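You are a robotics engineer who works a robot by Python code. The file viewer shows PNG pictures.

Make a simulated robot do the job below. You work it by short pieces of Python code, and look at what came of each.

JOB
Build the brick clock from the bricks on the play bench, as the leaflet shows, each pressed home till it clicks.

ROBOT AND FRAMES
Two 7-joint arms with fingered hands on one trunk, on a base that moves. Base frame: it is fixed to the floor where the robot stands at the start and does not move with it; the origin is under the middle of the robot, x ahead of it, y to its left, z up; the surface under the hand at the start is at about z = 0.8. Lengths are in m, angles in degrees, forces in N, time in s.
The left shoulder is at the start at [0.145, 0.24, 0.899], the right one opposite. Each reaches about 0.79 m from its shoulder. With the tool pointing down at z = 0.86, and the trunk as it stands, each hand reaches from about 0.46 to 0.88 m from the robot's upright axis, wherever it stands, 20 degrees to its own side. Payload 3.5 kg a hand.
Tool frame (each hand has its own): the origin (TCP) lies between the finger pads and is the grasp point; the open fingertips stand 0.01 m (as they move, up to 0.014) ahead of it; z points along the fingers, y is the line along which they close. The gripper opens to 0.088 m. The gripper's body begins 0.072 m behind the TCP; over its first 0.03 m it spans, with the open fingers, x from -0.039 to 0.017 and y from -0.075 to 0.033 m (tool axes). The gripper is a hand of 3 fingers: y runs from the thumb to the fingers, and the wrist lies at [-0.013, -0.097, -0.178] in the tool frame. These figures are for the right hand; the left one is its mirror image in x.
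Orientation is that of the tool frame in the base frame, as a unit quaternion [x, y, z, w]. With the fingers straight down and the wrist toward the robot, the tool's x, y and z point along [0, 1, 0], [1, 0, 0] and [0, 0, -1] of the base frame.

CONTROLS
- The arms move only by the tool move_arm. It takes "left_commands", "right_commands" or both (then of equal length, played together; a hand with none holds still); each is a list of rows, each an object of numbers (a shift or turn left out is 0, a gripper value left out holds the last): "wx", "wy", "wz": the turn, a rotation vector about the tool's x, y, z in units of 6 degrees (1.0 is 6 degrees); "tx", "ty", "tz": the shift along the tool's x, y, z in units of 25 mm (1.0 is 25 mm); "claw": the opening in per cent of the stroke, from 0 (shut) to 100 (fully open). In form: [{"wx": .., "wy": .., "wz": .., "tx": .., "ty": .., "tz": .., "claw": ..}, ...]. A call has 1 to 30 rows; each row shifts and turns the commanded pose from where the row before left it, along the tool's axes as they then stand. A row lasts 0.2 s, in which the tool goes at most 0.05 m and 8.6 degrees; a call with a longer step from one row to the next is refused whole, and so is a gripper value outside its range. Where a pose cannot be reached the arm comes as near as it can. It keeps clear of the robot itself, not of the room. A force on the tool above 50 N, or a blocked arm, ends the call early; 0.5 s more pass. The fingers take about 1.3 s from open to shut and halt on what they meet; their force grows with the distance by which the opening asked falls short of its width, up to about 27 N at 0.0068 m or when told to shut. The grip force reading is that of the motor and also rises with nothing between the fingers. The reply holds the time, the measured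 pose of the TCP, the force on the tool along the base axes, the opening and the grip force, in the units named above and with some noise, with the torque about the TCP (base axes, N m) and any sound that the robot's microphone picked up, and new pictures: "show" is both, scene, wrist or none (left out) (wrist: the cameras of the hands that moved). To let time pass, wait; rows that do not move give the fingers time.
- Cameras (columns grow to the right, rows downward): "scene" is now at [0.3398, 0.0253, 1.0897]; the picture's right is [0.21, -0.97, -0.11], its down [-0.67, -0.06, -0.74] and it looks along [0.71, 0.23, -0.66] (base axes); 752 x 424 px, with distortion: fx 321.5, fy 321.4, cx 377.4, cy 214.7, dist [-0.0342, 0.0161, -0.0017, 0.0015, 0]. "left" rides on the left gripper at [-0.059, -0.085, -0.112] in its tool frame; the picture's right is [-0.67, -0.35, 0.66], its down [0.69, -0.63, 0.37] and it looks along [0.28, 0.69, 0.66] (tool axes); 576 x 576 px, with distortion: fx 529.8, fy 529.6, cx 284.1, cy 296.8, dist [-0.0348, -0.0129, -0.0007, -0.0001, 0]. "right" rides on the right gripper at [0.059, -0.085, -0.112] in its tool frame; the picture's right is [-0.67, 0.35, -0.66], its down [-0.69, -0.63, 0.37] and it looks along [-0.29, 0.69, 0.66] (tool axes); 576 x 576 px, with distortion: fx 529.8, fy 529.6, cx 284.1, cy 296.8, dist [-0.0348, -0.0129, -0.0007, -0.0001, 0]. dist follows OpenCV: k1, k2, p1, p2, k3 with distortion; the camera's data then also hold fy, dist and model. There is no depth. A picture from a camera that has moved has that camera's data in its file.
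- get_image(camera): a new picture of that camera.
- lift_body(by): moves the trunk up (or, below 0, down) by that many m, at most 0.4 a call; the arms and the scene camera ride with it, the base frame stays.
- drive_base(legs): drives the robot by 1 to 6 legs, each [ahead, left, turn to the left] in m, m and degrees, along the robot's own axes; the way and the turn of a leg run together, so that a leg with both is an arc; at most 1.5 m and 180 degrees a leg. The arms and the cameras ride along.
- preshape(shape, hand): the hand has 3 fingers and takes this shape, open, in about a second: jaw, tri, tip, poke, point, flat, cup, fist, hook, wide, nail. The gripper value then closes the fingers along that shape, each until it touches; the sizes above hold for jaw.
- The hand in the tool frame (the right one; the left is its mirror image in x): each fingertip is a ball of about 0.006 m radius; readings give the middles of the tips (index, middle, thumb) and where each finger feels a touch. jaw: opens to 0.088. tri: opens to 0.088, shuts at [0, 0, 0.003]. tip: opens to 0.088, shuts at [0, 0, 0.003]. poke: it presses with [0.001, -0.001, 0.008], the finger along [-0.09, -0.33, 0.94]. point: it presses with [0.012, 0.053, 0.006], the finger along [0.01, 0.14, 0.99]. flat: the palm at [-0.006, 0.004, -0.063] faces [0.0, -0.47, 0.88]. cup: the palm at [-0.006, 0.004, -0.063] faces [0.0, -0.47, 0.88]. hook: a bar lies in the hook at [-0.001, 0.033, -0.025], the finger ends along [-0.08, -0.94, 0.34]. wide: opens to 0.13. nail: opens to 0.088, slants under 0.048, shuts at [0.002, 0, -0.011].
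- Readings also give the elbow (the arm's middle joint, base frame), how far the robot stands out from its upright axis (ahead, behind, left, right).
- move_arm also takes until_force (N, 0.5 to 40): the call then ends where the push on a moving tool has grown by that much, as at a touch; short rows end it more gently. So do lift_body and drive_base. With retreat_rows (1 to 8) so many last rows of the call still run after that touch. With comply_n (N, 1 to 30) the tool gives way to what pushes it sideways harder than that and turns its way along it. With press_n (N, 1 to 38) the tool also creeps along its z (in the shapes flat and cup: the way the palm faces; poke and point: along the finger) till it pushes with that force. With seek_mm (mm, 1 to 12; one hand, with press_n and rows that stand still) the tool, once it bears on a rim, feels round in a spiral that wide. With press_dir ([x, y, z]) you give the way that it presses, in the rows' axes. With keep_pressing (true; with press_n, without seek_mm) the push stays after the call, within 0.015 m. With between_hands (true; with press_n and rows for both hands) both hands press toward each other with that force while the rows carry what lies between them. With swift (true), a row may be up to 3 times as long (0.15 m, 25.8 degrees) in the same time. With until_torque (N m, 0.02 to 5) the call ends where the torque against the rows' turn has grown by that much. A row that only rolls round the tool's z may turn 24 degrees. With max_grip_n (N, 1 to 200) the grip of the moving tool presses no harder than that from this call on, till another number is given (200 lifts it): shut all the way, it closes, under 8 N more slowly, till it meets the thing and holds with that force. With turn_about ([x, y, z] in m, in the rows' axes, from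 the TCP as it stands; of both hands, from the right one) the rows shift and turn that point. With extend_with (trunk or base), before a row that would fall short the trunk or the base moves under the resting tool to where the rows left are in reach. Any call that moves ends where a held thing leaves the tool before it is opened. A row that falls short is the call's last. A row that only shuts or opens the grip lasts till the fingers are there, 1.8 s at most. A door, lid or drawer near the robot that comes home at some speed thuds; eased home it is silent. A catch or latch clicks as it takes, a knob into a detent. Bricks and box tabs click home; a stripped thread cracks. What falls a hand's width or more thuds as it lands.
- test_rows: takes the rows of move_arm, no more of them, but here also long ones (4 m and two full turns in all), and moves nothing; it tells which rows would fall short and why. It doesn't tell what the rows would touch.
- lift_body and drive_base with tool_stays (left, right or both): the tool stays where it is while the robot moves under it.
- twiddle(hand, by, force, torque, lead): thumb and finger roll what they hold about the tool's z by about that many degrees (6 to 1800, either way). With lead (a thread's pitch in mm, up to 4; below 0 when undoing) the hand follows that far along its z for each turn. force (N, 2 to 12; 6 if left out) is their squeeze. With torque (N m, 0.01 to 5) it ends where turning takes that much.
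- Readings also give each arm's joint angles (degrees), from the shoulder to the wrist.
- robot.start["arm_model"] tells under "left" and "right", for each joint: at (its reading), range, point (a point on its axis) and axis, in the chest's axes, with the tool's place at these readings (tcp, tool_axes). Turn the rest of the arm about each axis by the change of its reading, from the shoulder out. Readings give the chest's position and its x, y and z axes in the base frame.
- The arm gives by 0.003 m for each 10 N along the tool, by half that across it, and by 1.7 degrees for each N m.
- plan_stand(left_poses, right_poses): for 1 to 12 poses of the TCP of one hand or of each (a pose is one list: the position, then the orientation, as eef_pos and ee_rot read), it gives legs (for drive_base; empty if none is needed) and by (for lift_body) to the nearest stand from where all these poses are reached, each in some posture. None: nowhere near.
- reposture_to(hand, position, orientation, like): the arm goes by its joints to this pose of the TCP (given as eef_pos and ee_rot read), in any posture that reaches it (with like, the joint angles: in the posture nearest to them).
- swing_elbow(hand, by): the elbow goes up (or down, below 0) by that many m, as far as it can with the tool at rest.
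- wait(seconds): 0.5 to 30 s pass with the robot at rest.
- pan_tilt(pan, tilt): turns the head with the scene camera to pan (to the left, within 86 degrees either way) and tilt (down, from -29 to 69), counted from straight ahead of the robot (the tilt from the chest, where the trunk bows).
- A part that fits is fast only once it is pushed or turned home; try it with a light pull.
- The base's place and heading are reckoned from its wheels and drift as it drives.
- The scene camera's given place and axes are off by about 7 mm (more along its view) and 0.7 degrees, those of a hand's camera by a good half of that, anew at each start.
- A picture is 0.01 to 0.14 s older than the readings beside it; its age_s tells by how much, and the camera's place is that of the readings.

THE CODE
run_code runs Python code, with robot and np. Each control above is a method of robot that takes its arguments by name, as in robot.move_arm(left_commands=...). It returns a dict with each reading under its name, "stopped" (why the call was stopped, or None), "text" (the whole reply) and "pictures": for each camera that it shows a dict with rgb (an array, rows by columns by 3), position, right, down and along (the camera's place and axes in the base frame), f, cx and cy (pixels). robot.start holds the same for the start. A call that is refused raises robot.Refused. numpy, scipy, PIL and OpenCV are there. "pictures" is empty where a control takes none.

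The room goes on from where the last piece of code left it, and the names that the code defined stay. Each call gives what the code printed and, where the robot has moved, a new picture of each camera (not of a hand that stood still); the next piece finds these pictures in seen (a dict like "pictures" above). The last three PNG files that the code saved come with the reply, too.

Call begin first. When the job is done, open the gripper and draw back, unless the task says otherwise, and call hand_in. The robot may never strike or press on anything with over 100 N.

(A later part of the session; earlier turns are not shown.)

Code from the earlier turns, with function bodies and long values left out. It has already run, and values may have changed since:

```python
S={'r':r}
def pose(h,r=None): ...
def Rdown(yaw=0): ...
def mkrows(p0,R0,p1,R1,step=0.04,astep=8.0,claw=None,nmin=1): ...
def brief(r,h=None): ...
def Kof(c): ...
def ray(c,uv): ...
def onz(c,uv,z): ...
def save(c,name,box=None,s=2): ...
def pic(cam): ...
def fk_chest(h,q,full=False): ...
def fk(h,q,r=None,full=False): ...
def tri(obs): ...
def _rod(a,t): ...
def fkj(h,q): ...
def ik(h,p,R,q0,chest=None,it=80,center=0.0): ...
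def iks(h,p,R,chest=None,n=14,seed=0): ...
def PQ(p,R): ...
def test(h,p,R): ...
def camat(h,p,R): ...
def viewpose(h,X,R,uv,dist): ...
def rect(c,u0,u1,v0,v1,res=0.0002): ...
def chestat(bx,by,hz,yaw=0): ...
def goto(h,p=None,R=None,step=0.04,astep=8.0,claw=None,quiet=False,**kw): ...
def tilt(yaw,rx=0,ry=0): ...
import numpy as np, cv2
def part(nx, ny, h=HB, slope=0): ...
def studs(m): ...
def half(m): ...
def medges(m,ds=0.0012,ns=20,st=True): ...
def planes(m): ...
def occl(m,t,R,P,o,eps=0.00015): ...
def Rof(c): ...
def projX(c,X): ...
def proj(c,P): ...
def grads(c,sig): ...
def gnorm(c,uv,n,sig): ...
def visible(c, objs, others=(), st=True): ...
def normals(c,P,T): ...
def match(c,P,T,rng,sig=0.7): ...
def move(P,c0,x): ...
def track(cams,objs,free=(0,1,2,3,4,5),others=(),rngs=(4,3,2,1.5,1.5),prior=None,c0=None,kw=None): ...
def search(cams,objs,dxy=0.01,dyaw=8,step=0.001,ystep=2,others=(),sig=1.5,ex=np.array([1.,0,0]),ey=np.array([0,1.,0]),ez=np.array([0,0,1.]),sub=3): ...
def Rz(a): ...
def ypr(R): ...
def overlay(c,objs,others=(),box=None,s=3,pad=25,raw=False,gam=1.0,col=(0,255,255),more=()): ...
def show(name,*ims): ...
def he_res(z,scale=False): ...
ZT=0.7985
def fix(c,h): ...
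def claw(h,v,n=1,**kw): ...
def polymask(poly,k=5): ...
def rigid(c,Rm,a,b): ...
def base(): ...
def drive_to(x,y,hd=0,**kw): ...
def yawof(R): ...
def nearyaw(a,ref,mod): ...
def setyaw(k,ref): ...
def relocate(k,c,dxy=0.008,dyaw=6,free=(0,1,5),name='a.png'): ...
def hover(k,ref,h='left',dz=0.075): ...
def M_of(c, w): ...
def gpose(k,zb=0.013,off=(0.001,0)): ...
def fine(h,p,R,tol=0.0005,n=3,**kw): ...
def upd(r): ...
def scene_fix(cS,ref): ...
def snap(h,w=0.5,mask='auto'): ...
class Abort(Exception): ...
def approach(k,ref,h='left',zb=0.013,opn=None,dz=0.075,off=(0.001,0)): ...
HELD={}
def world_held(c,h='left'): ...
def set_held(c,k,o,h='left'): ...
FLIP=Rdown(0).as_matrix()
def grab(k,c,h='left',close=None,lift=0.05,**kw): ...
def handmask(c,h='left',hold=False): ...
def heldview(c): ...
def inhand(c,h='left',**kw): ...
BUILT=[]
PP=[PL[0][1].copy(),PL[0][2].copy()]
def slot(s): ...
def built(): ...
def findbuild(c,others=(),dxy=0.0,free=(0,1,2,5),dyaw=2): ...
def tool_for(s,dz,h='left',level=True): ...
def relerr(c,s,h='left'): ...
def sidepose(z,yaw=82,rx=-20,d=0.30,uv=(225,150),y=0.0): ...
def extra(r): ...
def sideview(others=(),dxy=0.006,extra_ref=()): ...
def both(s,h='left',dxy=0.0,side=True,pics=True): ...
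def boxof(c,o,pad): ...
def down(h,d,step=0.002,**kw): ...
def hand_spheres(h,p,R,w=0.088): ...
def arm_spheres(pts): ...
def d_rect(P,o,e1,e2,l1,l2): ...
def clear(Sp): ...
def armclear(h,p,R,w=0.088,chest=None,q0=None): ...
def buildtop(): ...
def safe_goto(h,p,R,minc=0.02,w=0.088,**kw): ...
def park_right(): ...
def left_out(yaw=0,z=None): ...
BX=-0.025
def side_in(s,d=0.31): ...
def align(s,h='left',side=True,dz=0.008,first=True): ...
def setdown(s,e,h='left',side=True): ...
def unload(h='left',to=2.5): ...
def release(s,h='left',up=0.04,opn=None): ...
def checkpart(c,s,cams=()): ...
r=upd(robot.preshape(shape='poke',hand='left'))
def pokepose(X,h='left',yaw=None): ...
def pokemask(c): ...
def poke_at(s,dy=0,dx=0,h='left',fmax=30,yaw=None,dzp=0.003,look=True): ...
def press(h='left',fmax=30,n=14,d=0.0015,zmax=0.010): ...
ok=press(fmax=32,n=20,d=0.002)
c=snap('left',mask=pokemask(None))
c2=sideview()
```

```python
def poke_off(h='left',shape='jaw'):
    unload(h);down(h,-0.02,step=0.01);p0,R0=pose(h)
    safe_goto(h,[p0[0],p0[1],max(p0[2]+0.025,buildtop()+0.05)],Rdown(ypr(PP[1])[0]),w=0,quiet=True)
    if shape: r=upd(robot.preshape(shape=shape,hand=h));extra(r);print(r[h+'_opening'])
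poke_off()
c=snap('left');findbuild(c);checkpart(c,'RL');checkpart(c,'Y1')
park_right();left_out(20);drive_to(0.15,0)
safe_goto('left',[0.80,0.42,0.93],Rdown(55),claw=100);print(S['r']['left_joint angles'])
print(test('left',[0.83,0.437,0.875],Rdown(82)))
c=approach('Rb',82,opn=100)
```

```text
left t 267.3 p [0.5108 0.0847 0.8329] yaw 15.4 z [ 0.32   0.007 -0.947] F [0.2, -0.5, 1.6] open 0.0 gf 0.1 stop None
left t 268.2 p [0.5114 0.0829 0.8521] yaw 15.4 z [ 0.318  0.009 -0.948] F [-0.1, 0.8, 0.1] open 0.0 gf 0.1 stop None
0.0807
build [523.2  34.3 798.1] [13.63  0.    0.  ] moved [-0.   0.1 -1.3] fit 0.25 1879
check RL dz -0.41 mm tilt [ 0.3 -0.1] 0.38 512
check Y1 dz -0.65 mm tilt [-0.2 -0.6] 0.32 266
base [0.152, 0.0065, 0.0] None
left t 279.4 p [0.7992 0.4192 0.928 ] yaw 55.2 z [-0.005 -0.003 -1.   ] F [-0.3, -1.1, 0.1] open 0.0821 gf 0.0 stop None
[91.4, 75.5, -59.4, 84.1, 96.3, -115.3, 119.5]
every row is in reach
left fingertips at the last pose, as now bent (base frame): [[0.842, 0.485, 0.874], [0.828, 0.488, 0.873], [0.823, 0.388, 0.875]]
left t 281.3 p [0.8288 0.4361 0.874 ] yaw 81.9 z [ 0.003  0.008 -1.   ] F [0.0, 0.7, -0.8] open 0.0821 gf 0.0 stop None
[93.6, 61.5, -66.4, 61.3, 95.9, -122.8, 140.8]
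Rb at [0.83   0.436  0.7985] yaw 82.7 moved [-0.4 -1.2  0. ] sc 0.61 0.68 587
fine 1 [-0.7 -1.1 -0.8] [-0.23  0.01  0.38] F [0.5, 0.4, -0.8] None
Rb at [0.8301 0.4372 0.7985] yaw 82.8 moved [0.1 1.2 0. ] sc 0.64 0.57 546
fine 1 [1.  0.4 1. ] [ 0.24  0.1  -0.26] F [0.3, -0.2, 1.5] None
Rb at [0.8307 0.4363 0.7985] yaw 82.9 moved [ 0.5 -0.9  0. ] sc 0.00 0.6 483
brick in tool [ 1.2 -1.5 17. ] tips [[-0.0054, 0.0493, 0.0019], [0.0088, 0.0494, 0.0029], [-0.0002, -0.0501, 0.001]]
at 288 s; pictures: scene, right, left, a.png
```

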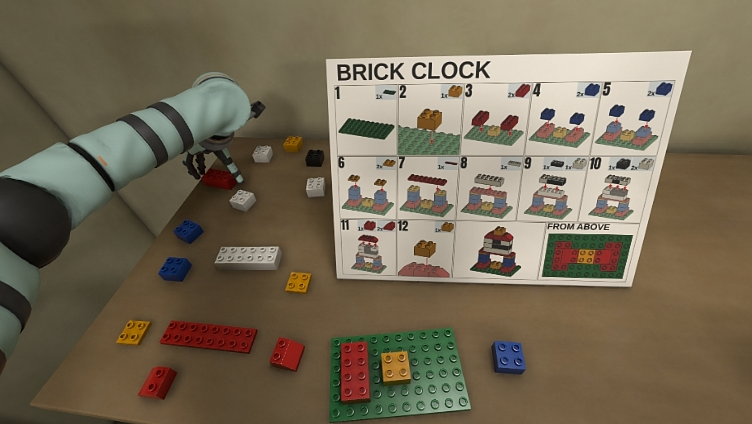

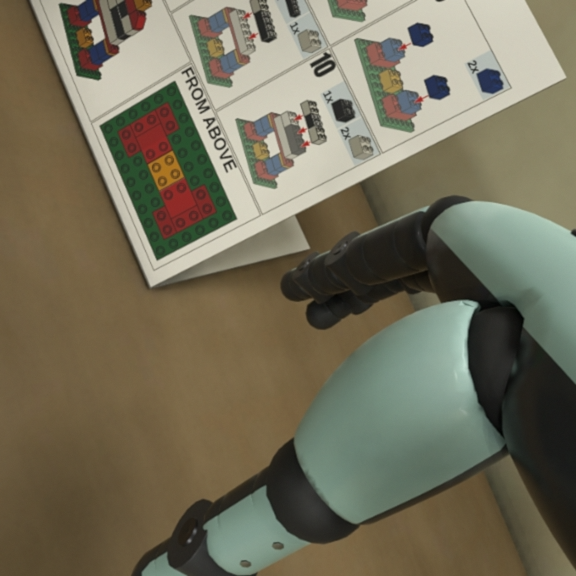

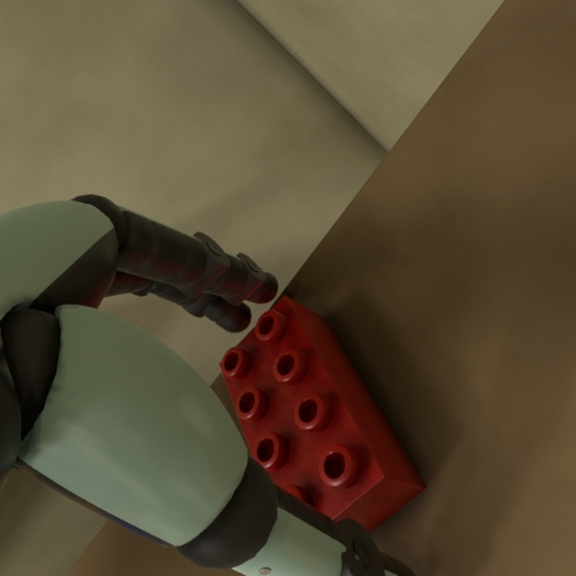

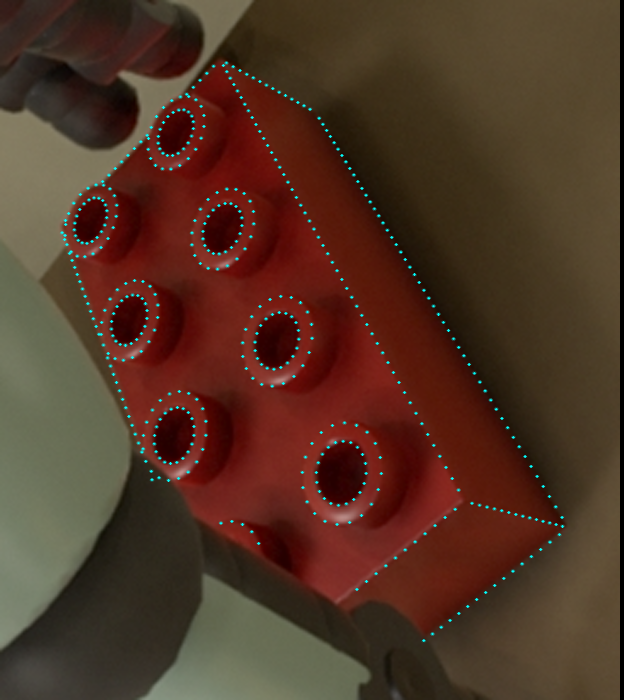

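```python
c=grab('Rb',c,lift=0.05)
safe_goto('left',[0.78,0.40,0.93],Rdown(45),w=0.064,quiet=True)
left_out(10);drive_to(BX,0)
c,e,a=align('RR')
c,e,a=setdown('RR',e)
```

```text
left t 289.5 p [0.8321 0.4376 0.8154] yaw 82.5 z [-0.002  0.004 -1.   ] F [-0.2, -0.6, 0.7] open 0.0528 gf 24.0 stop None
[[-0.0051, 0.0369, 0.0035], [0.0086, 0.0371, 0.0028], [-0.0003, -0.0322, 0.0026]]
left t 291.0 p [0.8322 0.4357 0.8656] yaw 82.8 z [-0.004  0.006 -1.   ] F [-0.7, -0.4, -0.2] open 0.0513 gf 11.5 stop None
in hand Rb [ 3.5  2.7 16.5] ypr [-0.1  0.  -0.8] fit 0.66 461
[[-0.0049, 0.037, 0.003], [0.0086, 0.0371, 0.0028], [0.0002, -0.0339, 0.0015]]
base [-0.0244, -0.0056, 0.2] None
in hand Rb [ 3.   1.1 16.2] ypr [-0.1  0.4 -0.3] fit 0.66 461
build [522.6  35.5 798.3] [13.98  0.    0.  ] moved [-0.6  1.4 -1. ] fit 0.62 837
  brick vs slot (mm) [-2.19 -2.8  31.37] ypr [0.2 0.7 0.6]
  brick vs slot (mm) [-2.19 -2.8  31.37] ypr [0.2 0.7 0.6]
in hand Rb [ 1.4  2.8 15.5] ypr [-0.2 -0.3 -0.1] fit 0.5 465
build [522.1  34.3 799.2] [13.86  0.    0.  ] moved [-0.5 -1.2  0.9] fit 0.42 714
  brick vs slot (mm) [ 1.73 -0.66  8.29] ypr [ 0.  -0.8 -0.1]
side [-0.2 -0.2 -1.4] [0.07 0.22 0.19] 0.43 2065
two views: in tool [ 1.   2.2 14.7] 0.49 1009
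  brick vs slot (mm) [ 1.18 -1.01  9.  ] ypr [ 0.5  0.3 -0.2]
in hand Rb [ 0.2  1.6 16.2] ypr [ 0.3  1.1 -0.4] fit 0.66 467
build [521.6  33.7 799.5] [13.95  0.    0.  ] moved [-0.6 -0.6  0.4] fit 0.42 721
  brick vs slot (mm) [0.72 0.34 5.98] ypr [-0.1  0.5 -0.4]
side [ 0.4  0.6 -1.9] [-0.    0.21  0.21] 0.44 2000
two views: in tool [-0.3 -0.1 14.4] 0.42 1006
  brick vs slot (mm) [-1.05 -0.24  7.77] ypr [0.1 1.  0.2]
in hand Rb [ 0.6  0.5 15.7] ypr [-0.   1.2  0.7] fit 0.64 470
build [521.6  32.7 799.1] [13.87  0.    0.  ] moved [ 0.1 -1.  -0.5] fit 0.43 711
  brick vs slot (mm) [ 1.4  -0.    8.18] ypr [-0.3 -0.3  0.6]
side [ 0.3  1.5 -1.4] [0.07 0.24 0.21] 0.43 2032
two views: in tool [ 0.7  0.8 15.9] 0.5 1010
  brick vs slot (mm) [1.67 0.09 7.92] ypr [-0.3 -0.5  0.5]
in hand Rb [ 1.7  1.2 15.6] ypr [0.5 0.5 0.4] fit 0.69 466
build [521.1  33.5 799.6] [13.88  0.    0.  ] moved [-0.6  0.8  0.5] fit 0.38 752
  brick vs slot (mm) [0.83 2.41 6.57] ypr [ 0.3 -0.8 -0. ]
side [ 0.9  0.6 -1.9] [0.04 0.19 0.2 ] 0.44 2031
two views: in tool [ 1.  -0.1 14.3] 0.44 1007
  brick vs slot (mm) [-0.49  1.77  7.86] ypr [ 0.7 -0.2 -0.1]
  >> stopped in row 8 (left hand): the force on the tool changed by as much as was asked; the commanded pose now lies on the row's line, as far along as the tool got
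left t 313.6 p [ 0.5332 -0.0134  0.8253] yaw 13.7 z [ 0.024 -0.001 -1.   ] F [0.3, -0.1, 0.4] open 0.0543 gf 16.0 stop stopped in row 8 (left hand): the force on the tool changed by as much as was asked; the commanded pose now lies on the row's line, as far along as the tool got
in hand Rb [ 2.6  0.2 15.5] ypr [-0.7  1.2  0.2] fit 0.65 459
build [521.8  33.6 800.2] [13.78  0.    0.  ] moved [0.7 0.  0.6] fit 0.35 740
  brick vs slot (mm) [0.55 2.33 3.21] ypr [-0.8 -0.1 -0.2]
side [ 0.1  0.7 -2.4] [0.14 0.25 0.2 ] 0.44 1975
two views: in tool [ 2.3 -0.2 15. ] 0.46 1001
  brick vs slot (mm) [0.06 2.11 3.72] ypr [-0.7 -0.1 -0.2]
at 315 s; pictures: scene, right, left, a.png
```

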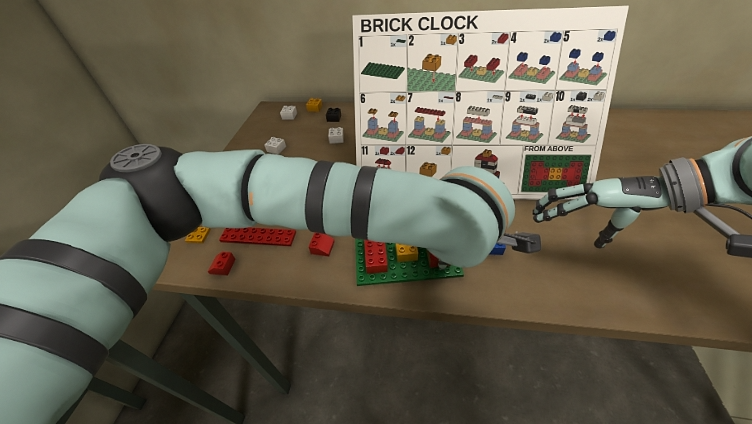

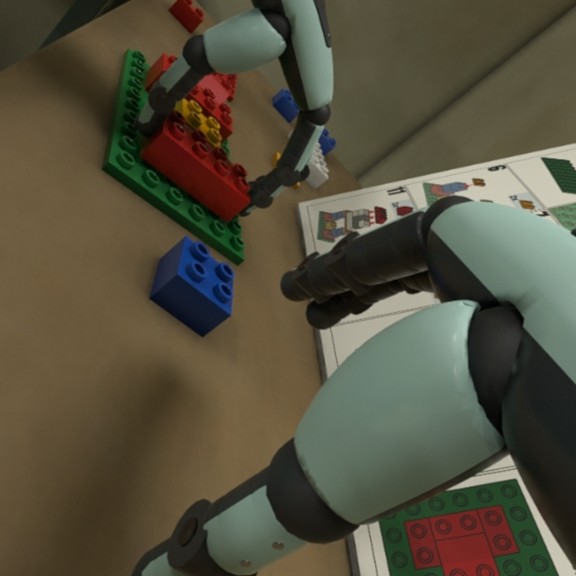

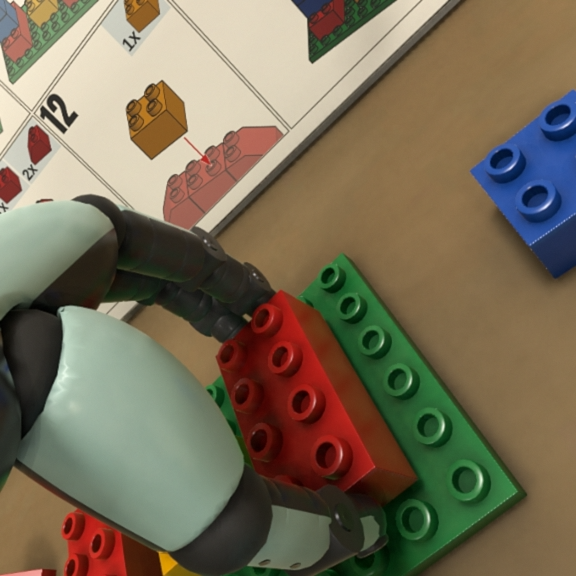

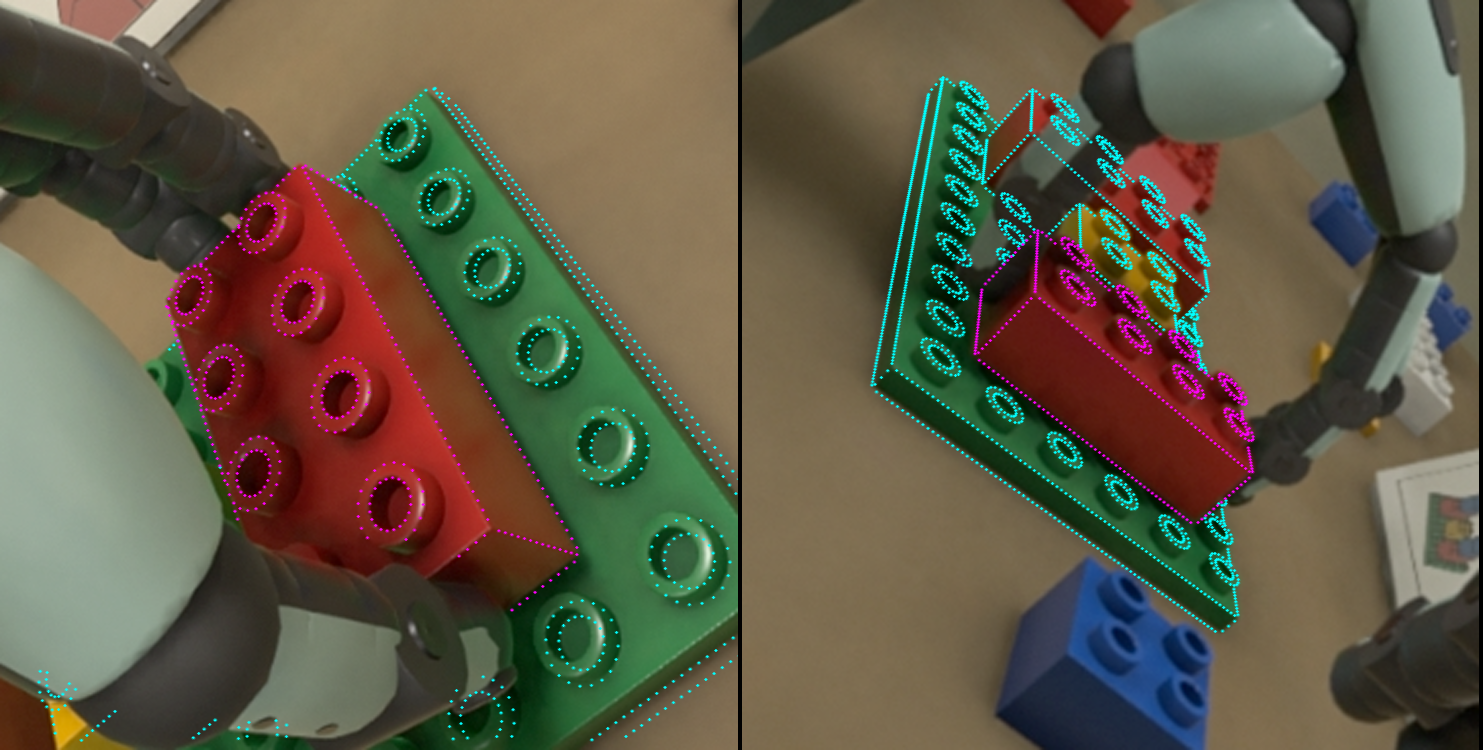

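```python
def findbuild(c,others=(),dxy=0.0,free=(0,1,2,5),dyaw=2,quiet=False):
    o0=built();best=None;starts=[o0]
    dz=ZT-PP[0][2];ob=[(m,t+[0,0,dz],R) for m,t,R in o0]
    if dxy>0.004: ob,sc=search([c],ob,dxy=dxy,dyaw=dyaw,ystep=1,others=others);starts=[]
    o,sc=search([c],ob,dxy=0.003,step=0.0005,dyaw=0.7,ystep=0.7,others=others,sig=1.0);starts.append(o)
    for o in starts:
        o,x,stt=track([c],o,free=free,others=others,rngs=(4,3,2,1.5,1.5),prior=(1,1,0.001,1,1,1))
        if best is None or stt['fit']>best[1]['fit']: best=(o,stt)
    o,stt=best
    print('build',np.round(o[0][1]*1000,1),np.round(ypr(o[0][2])[0],2),'moved',np.round((o[0][1]-PP[0])*1000,1),'fit',stt['fit'],stt['n'])
    if stt['fit']>0.35: PP[0],PP[1]=o[0][1],o[0][2]
    return stt
def sideview(others=(),dxy=0.005,extra_ref=()):
    cR=snap('right');ref=built()+list(extra_ref)
    ob,sc=search([cR],ref,dxy=dxy,dyaw=0,others=others,sig=1.0);ob,x,stt=track([cR],ob,others=others,rngs=(4,3,2,1.5,1.5),prior=(0.003,0.003,0.003,0.01,0.01,0.01))
    print('side',np.round((ob[0][1]-PP[0])*1000,1),np.round(ypr(ob[0][2]@PP[1].T),2),stt['fit'],stt['n'])
    c2=rigid(cR,PP[1]@ob[0][2].T,ob[0][1],PP[0]);c2['ok']=stt['fit']>0.3;return c2
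c,e,a=both('RR')
```

```text
in hand Rb [ 2.8  0.5 15.7] ypr [-0.1  1.2  0.2] fit 0.67 462
build [523.4  35.5 799. ] 13.86 moved [ 1.6  2.  -1.2] fit 0.64 748
  brick vs slot (mm) [-1.41  0.97  4.2 ] ypr [-0.3 -0.1 -0.2]
side [-1.5 -2.  -1.1] [0.03 0.24 0.12] 0.44 1975
two views: in tool [ 2.9  0.8 16. ] 0.56 1006
  brick vs slot (mm) [-1.16  1.12  3.99] ypr [-0.4 -0.4 -0.1]
at 316 s; pictures: scene, a.png
```

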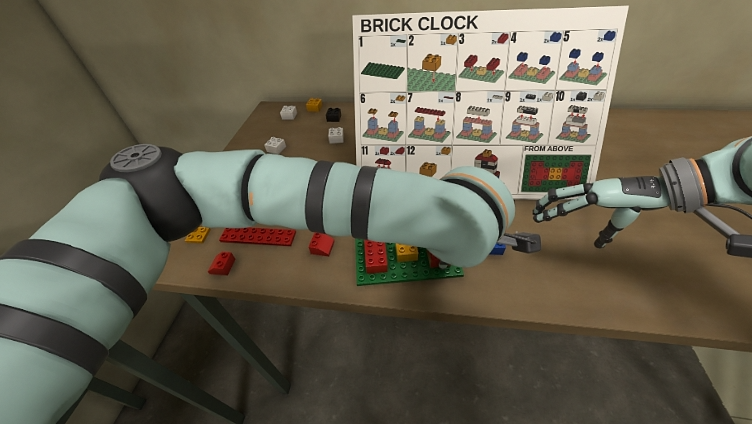

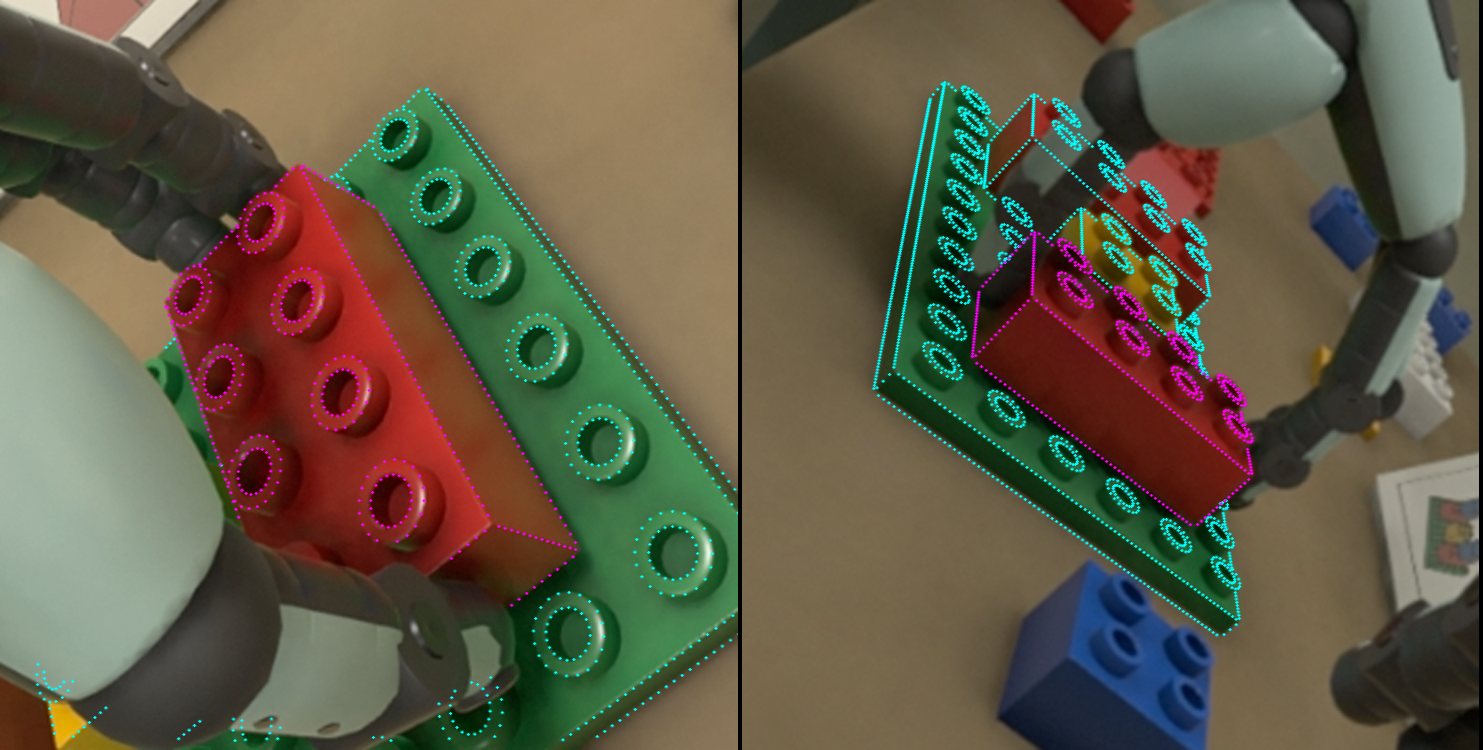

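```python
def shift(h,d,n=2,**kw):
    p0,R0=pose(h);t=R0.inv().apply(np.array(d)/n)/0.025
    r=upd(robot.move_arm(**{h+'_commands':[dict(tx=float(t[0]),ty=float(t[1]),tz=float(t[2]))]*n},**kw));extra(r);return r
def nested(e,a): return e[2]<0.0038 and np.linalg.norm(e[:2])<0.0008 and abs(a[0])<1.0
def setdown(s,e,h='left',side=True,tries=4):
    for i in range(tries):
        if i or e[2]<0.005: shift(h,PP[1]@[-e[0],-e[1],0.001])
        r=down(h,max(e[2],0.004)+0.002,step=0.001,until_force=4)
        c,e,a=both(s,h,side=side)
        if nested(e,a): break
    print('nested',nested(e,a));return c,e,a
c,e,a=setdown('RR',e)
```

```text
>> stopped in row 6 (left hand): the force on the tool changed by as much as was asked; the commanded pose now lies on the row's line, as far along as the tool got
left t 318.0 p [ 0.5342 -0.0136  0.8237] yaw 13.8 z [ 0.024 -0.001 -1.   ] F [-0.1, -1.2, 1.0] open 0.054 gf 15.0 stop stopped in row 6 (left hand): the force on the tool changed by as much as was asked; the commanded pose now lies on the row's line, as far along as the tool got
in hand Rb [ 0.7  0.5 16.5] ypr [-2.6  1.4 -2.1] fit 0.2 436
build [523.8  33.3 797.3] 13.64 moved [ 0.4 -2.2 -1.7] fit 0.6 731
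  brick vs slot (mm) [-0.11  0.68  3.43] ypr [-2.4  0.1 -2.5]
side [-1.8  0.3  0.4] [-0.03  0.17  0.16] 0.45 2007
two views: in tool [ 0.1  0.4 16.6] 0.56 999
  brick vs slot (mm) [-0.12  0.05  3.38] ypr [ 0.1 -0.1  0.7]
nested True
at 319 s; pictures: scene, a.png
```

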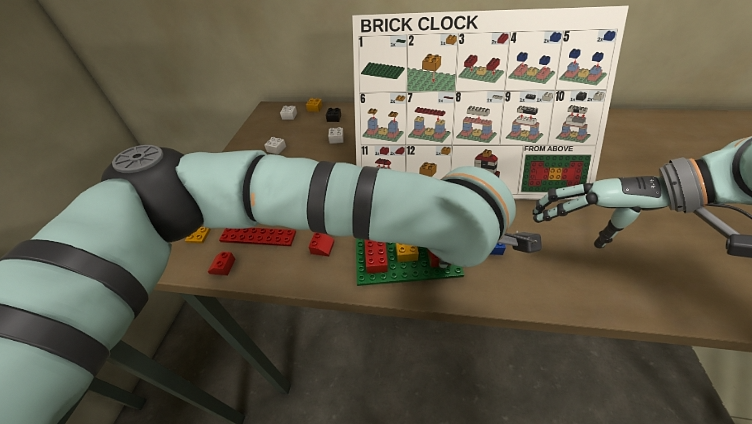

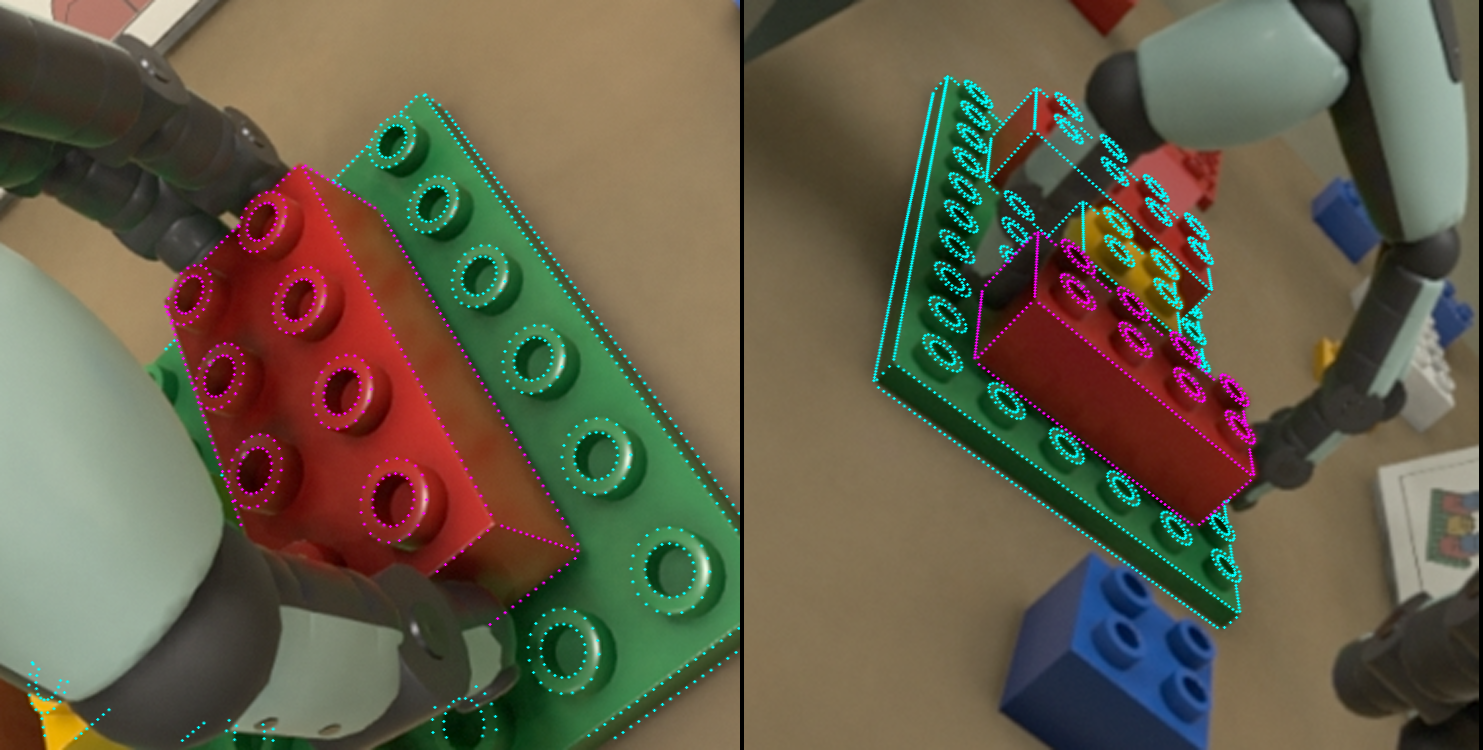

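```python
def inhand(c,h='left',name='a.png',srch=0.0025,others=(),prior=(0.003,0.003,0.003,0.1,0.1,0.1)):
    ch=heldview(c);o0=[world_held(c,h)];best=None
    for o in (o0,search([ch],o0,dxy=max(srch,0.001),step=0.0005,dyaw=3,ystep=1.5,others=others,sig=1.0,sub=1)[0]):
        o,x,stt=track([ch],o,rngs=(6,4,3,2,1.5,1.5),prior=prior,c0=o[0][1]+o[0][2]@[0,0,o[0][0]['h']*0.7],others=others)
        if best is None or stt['fit']>best[1]['fit']: best=(o,stt)
    o,stt=best
    if stt['fit']>0.25: set_held(c,HELD[h][0],o[0],h)
    k,m,t,R=HELD[h]
    print('in hand',k,np.round(t*1000,1),'ypr',np.round(ypr(FLIP@R),1),'fit',stt['fit'],stt['n'])
    if name: show(name,overlay(ch,o,others,s=-700,gam=0.8))
    return stt
ok=press(fmax=11);print(ok)
c=release('RR',up=0.05);dz=checkpart(c,'RR')
if 0.001<dz<0.004:
    r=upd(robot.preshape(shape='poke',hand='left'))
    ok=poke_at('RR');print('click',ok)
    poke_off()
    c=snap('left');findbuild(c);c2=sideview();checkpart(c,'RR',[c2]);show('a.png',overlay(c,built(),s=-700),overlay(c2,built(),s=-700))
```

```text
press dz -0.4 F [-0.6, -0.6, 3.7] gf 15.4 tip [-0.0056, 0.0357, 0.0027] touch z [0.0027, 0.0032, 0.0017]
  press dz -0.4 F [0.0, -0.9, 6.0] gf 16.6 tip [-0.0045, 0.0375, 0.0028] touch z [0.0032, 0.0037, 0.0013]
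  press dz -0.7 F [-0.3, 0.9, 9.0] gf 17.8 tip [-0.0054, 0.037, 0.0037] touch z [0.0026, 0.0035, 0.0016]
  press dz -1.5 F [1.1, -1.3, 10.6] gf 14.4 tip [-0.0059, 0.0373, 0.0032] touch z [0.0035, 0.0021, 0.0028]
  press dz -2.0 F [0.5, 1.4, 12.4] gf 17.3 tip [-0.0059, 0.0373, 0.0032] touch z [0.0035, 0.0025, 0.0021]
False
left t 325.8 p [ 0.5337 -0.0128  0.8227] yaw 13.7 z [ 0.026  0.    -1.   ] F [-0.1, -0.8, 2.0] open 0.0539 gf 17.3 stop None
left t 328.5 p [ 0.5347 -0.015   0.8728] yaw 13.7 z [ 0.026  0.    -1.   ] F [-0.8, 0.2, -0.3] open 0.0803 gf 0.2 stop None
build [521.4  36.1 799.2] 13.28 moved [-2.4  2.7  2. ] fit 0.56 905
check RR dz 3.03 mm tilt [ 0.5 -0.3] 0.67 531
build [523.1  33.1 798.9] 13.25 moved [ 1.6 -3.  -0.4] fit 0.65 664
fine 1 [2.  0.2 2.2] [-0.34 -0.02  0.05] F [-0.2, -0.6, -0.4] None
  >> stopped in row 12 (left hand): the force on the tool changed by as much as was asked; the commanded pose now lies on the row's line, as far along as the tool got
left t 337.2 p [ 0.5342 -0.0109  0.8376] yaw 14.7 z [ 0.316  0.001 -0.949] F [0.5, 0.6, 0.1] open 0.0002 gf 0.1 stop stopped in row 12 (left hand): the force on the tool changed by as much as was asked; the commanded pose now lies on the row's line, as far along as the tool got
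  tip vs top [0.4 0.8 4.3]
  press dz -2.2 F [-1.4, -0.5, 3.5] gf 0.0 tip [-0.0016, -0.0013, 0.0027] touch z [0.0091, None, None]
  press dz -2.7 F [-1.9, -1.6, 8.2] gf 0.0 tip [-0.0016, -0.0013, 0.0027] touch z [0.0079, None, None]
  press dz -2.5 F [-2.3, -2.9, 11.9] gf 0.1 tip [-0.0023, 0.001, 0.0028] touch z [0.0093, None, None]
  press dz -3.3 F [-1.0, 0.1, 11.7] gf 0.2 tip [-0.0015, 0.0036, 0.0027] touch z [0.0093, None, None]
  press dz -3.4 F [-0.1, 1.0, 16.0] gf 0.0 tip [-0.0019, 0.0021, 0.0036] touch z [0.0091, None, None]
  press dz -5.8 F [2.5, 0.1, 16.3] gf 0.1 tip [-0.0018, 0.0015, 0.0032] touch z [0.0076, None, None]
  >> heard: click
  press dz -6.2 F [3.5, -2.0, 19.2] gf 0.1 tip [-0.0027, 0.0, 0.0015] touch z [0.0077, None, None]
[-0.0027, 0.0, 0.0015]
click True
left t 345.5 p [ 0.5342 -0.0122  0.8332] yaw 14.4 z [ 0.322  0.008 -0.947] F [0.9, 0.4, 1.4] open 0.0002 gf 0.1 stop None
left t 346.4 p [ 0.534  -0.0107  0.852 ] yaw 14.4 z [ 0.321  0.009 -0.947] F [1.0, -1.0, 1.1] open 0.0002 gf 0.0 stop None
0.0798
build [523.4  33.6 798.4] 13.11 moved [ 0.4  0.5 -0.4] fit 0.65 1604
side [-1.8 -0.4 -0.7] [0.12 0.23 0.1 ] 0.51 2571
check RR dz 0.19 mm tilt [ 0.3 -0. ] 0.62 1099
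at 351 s; pictures: scene, left, a.png
```

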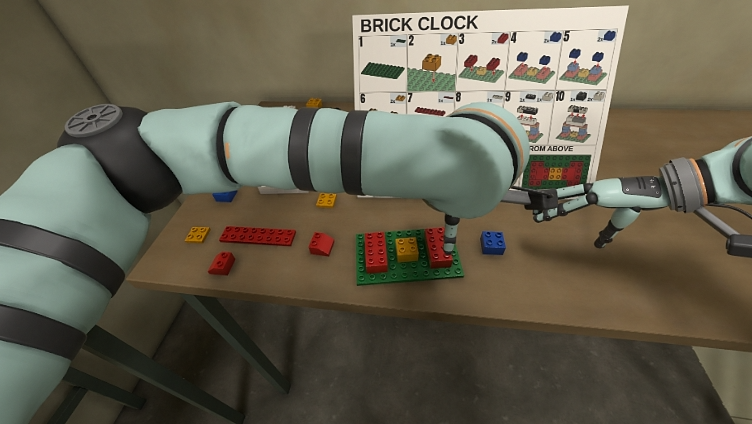

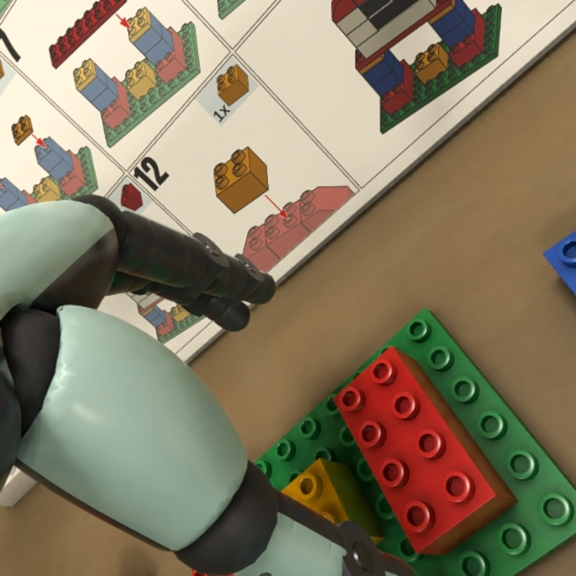

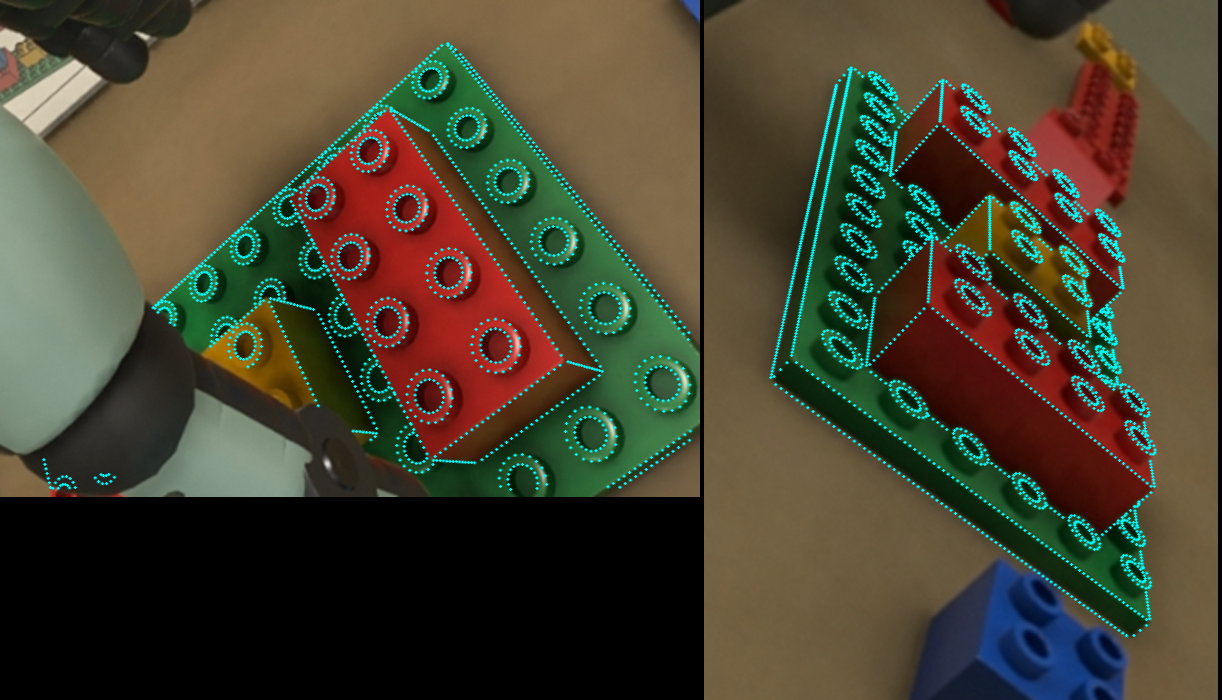

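```python
import io,contextlib
@contextlib.contextmanager
def terse(keep=('>>','check','nested','Abort','click','brick in tool','at [')):
    b=io.StringIO()
    try:
        with contextlib.redirect_stdout(b): yield
    except BaseException:
        print('\n'.join(b.getvalue().split('\n')[-25:]));raise
    L=b.getvalue().split('\n');S['lastlog']=L
    print('\n'.join(l[:150] for l in L if any(k in l for k in keep) and 'the force on the tool changed' not in l))
def place(s,first=True,fmax=17):
    with terse(): c,e,a=align(s,first=first)
    print('aligned',np.round(e*1000,1),np.round(a,1))
    with terse(): c,e,a=setdown(s,e)
    print('set',np.round(e*1000,1),np.round(a,1),'in tool',np.round(HELD['left'][2]*1000,1))
    if not nested(e,a): raise Abort('not nested')
    ok=press(fmax=fmax);print('CLICK',ok)
    with terse(): c,e,a=both(s)
    print('after',np.round(e*1000,1),np.round(a,1),'in tool',np.round(HELD['left'][2]*1000,1))
    return ok
def finish(s,up=0.045):
    with terse(keep=('>>','check','build')):
        c=release(s,up=up);c2=sideview();dz=checkpart(c,s,[c2])
    show('b.png',overlay(c,built(),s=-650,gam=0.8),overlay(c2,built(),s=-650,gam=0.8));return dz
left_out(5)
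with terse(): c=approach('Ba',4)
with terse(keep=('>>','in hand')): c=grab('Ba',c)
left_out(10)
ok=place('BL1')
if ok: finish('BL1')
```

```text
Ba at [0.6161 0.3978 0.7985] yaw 3.9 moved [ 1.9 -0.8  0. ] sc 0.67 0.71 346
Ba at [0.6161 0.3975 0.7985] yaw 3.9 moved [-0.  -0.2  0. ] sc 0.63 0.66 304
Ba at [0.6148 0.3982 0.7985] yaw 4.6 moved [-1.3  0.6  0. ] sc 0.00 0.39 286
brick in tool [ 1.4 -2.8 17.3] tips [[-0.0046, 0.0312, 0.003], [0.0087, 0.031, 0.0022], [-0.0004, -0.031, 0.0011]]
in hand Ba [ 1.4  1.2 17.1] ypr [-1.5 -0.4  1.1] fit 0.65 254

aligned [-0.9 -0.1  9.1] [0.4 0.5 0.3]
nested True
set [0.1 0.2 3.7] [-0.1  0.2  0.4] in tool [ 0.8  1.4 18.4]
  press dz -0.2 F [0.4, -0.3, 1.4] gf 20.4 tip [-0.005, 0.0186, 0.0035] touch z [0.0036, 0.0032, 0.001]
  press dz -1.8 F [1.1, -0.5, 3.7] gf 20.3 tip [-0.0039, 0.0181, 0.0034] touch z [0.0026, 0.0029, 0.002]
  press dz -2.1 F [0.1, -0.8, 5.6] gf 21.0 tip [-0.0039, 0.0181, 0.0034] touch z [0.0037, 0.0022, 0.0022]
  press dz -3.9 F [-0.7, 0.1, 9.7] gf 21.1 tip [-0.0039, 0.0181, 0.0034] touch z [0.0034, 0.0032, 0.002]
  press dz -4.0 F [-0.3, -0.7, 9.0] gf 21.2 tip [-0.0039, 0.0181, 0.0034] touch z [0.004, 0.0034, 0.0023]
  press dz -6.2 F [-1.0, -0.1, 10.2] gf 23.2 tip [-0.0063, 0.0181, 0.0025] touch z [0.0026, 0.0028, 0.0024]
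  press dz -6.3 F [-0.3, 0.8, 12.3] gf 23.7 tip [-0.0063, 0.0181, 0.0025] touch z [0.0031, 0.0032, 0.003]
  press dz -6.4 F [0.0, -0.3, 14.6] gf 24.0 tip [-0.0063, 0.0181, 0.0025] touch z [0.0041, 0.003, 0.0031]
  press dz -6.4 F [0.0, 0.8, 16.6] gf 23.5 tip [-0.0063, 0.0181, 0.0025] touch z [0.0029, 0.0028, 0.0041]
  press dz -6.5 F [-0.2, 1.1, 22.5] gf 23.9 tip [-0.0063, 0.0181, 0.0025] touch z [0.0036, 0.0025, 0.0038]
CLICK False

after [0.3 0.3 0.3] [-0.2  0.   2.3] in tool [ 1.5  0.9 14.4]
at 389 s; pictures: scene, right, left, a.png
```

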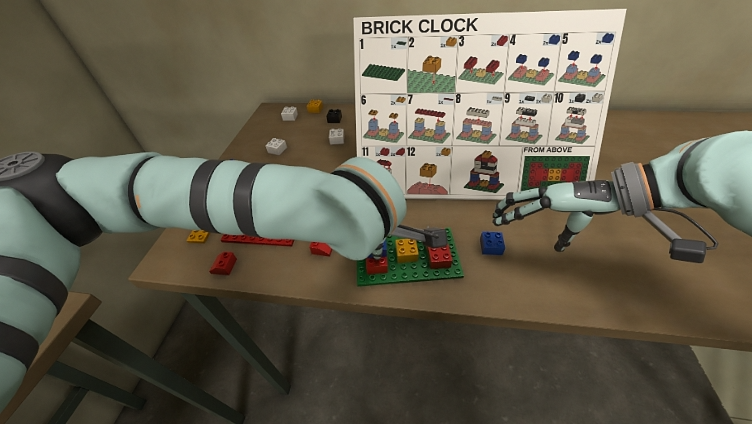

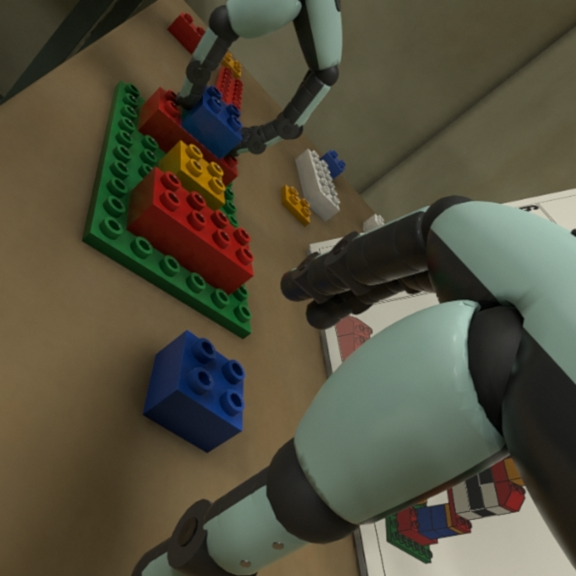

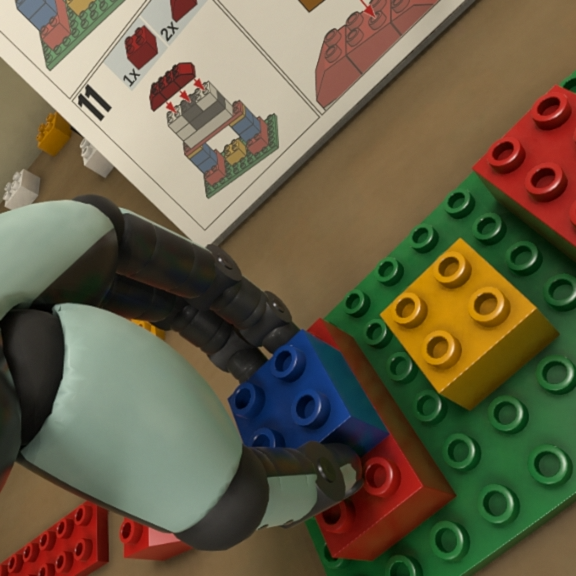

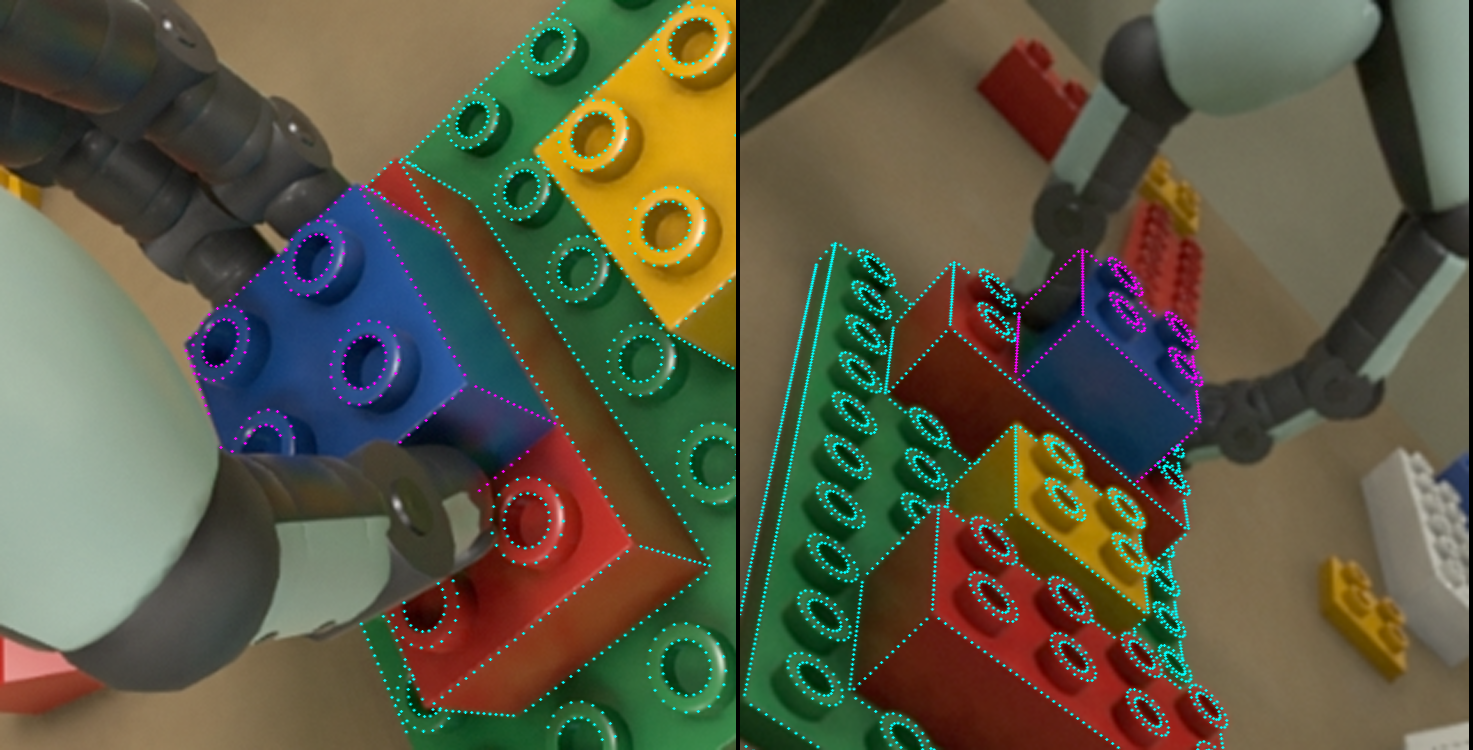

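```python
def pokehome(s,pts=((0,0),),fmax=26):
    with terse(keep=('>>','press','tip vs')):
        r=upd(robot.preshape(shape='poke',hand='left'));oks=[]
        for i,(dx,dy) in enumerate(pts):
            if i: unload('left');down('left',-0.018,step=0.009)
            oks.append(poke_at(s,dx=dx,dy=dy,fmax=fmax))
        poke_off()
    print('CLICK',oks)
    with terse(keep=('>>','check','build')):
        c=snap('left');findbuild(c);c2=sideview();dz=checkpart(c,s,[c2])
    show('b.png',overlay(c,built(),s=-650,gam=0.8),overlay(c2,built(),s=-650,gam=0.8));return oks,dz
finish('BL1')
pokehome('BL1')
```

```text
build [522.   34.9 797.5] 13.38 moved [ 0.   0.8 -1.1] fit 0.62 1520
check BL1 dz 0.64 mm tilt [1.8 0.5] 0.51 633
  tip vs top [-2.4 -0.5  2.3]
  press dz 0.0 F [-0.6, 0.0, 3.8] gf 0.1 tip [-0.0016, -0.0001, 0.0019] touch z [0.0074, None, None]
  press dz -0.9 F [0.4, -1.0, 6.5] gf 0.2 tip [-0.0016, -0.0001, 0.0019] touch z [0.0067, None, None]
  >> heard: click
  press dz -1.5 F [-0.5, 1.2, 11.3] gf 0.1 tip [-0.0015, 0.0017, 0.0026] touch z [0.0085, None, None]
CLICK [True]
build [521.3  34.2 798.2] 13.88 moved [ 0.4 -0.   0. ] fit 0.61 1843
check BL1 dz 0.22 mm tilt [0.4 0.2] 0.57 666
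at 411 s; pictures: scene, left, b.png
```

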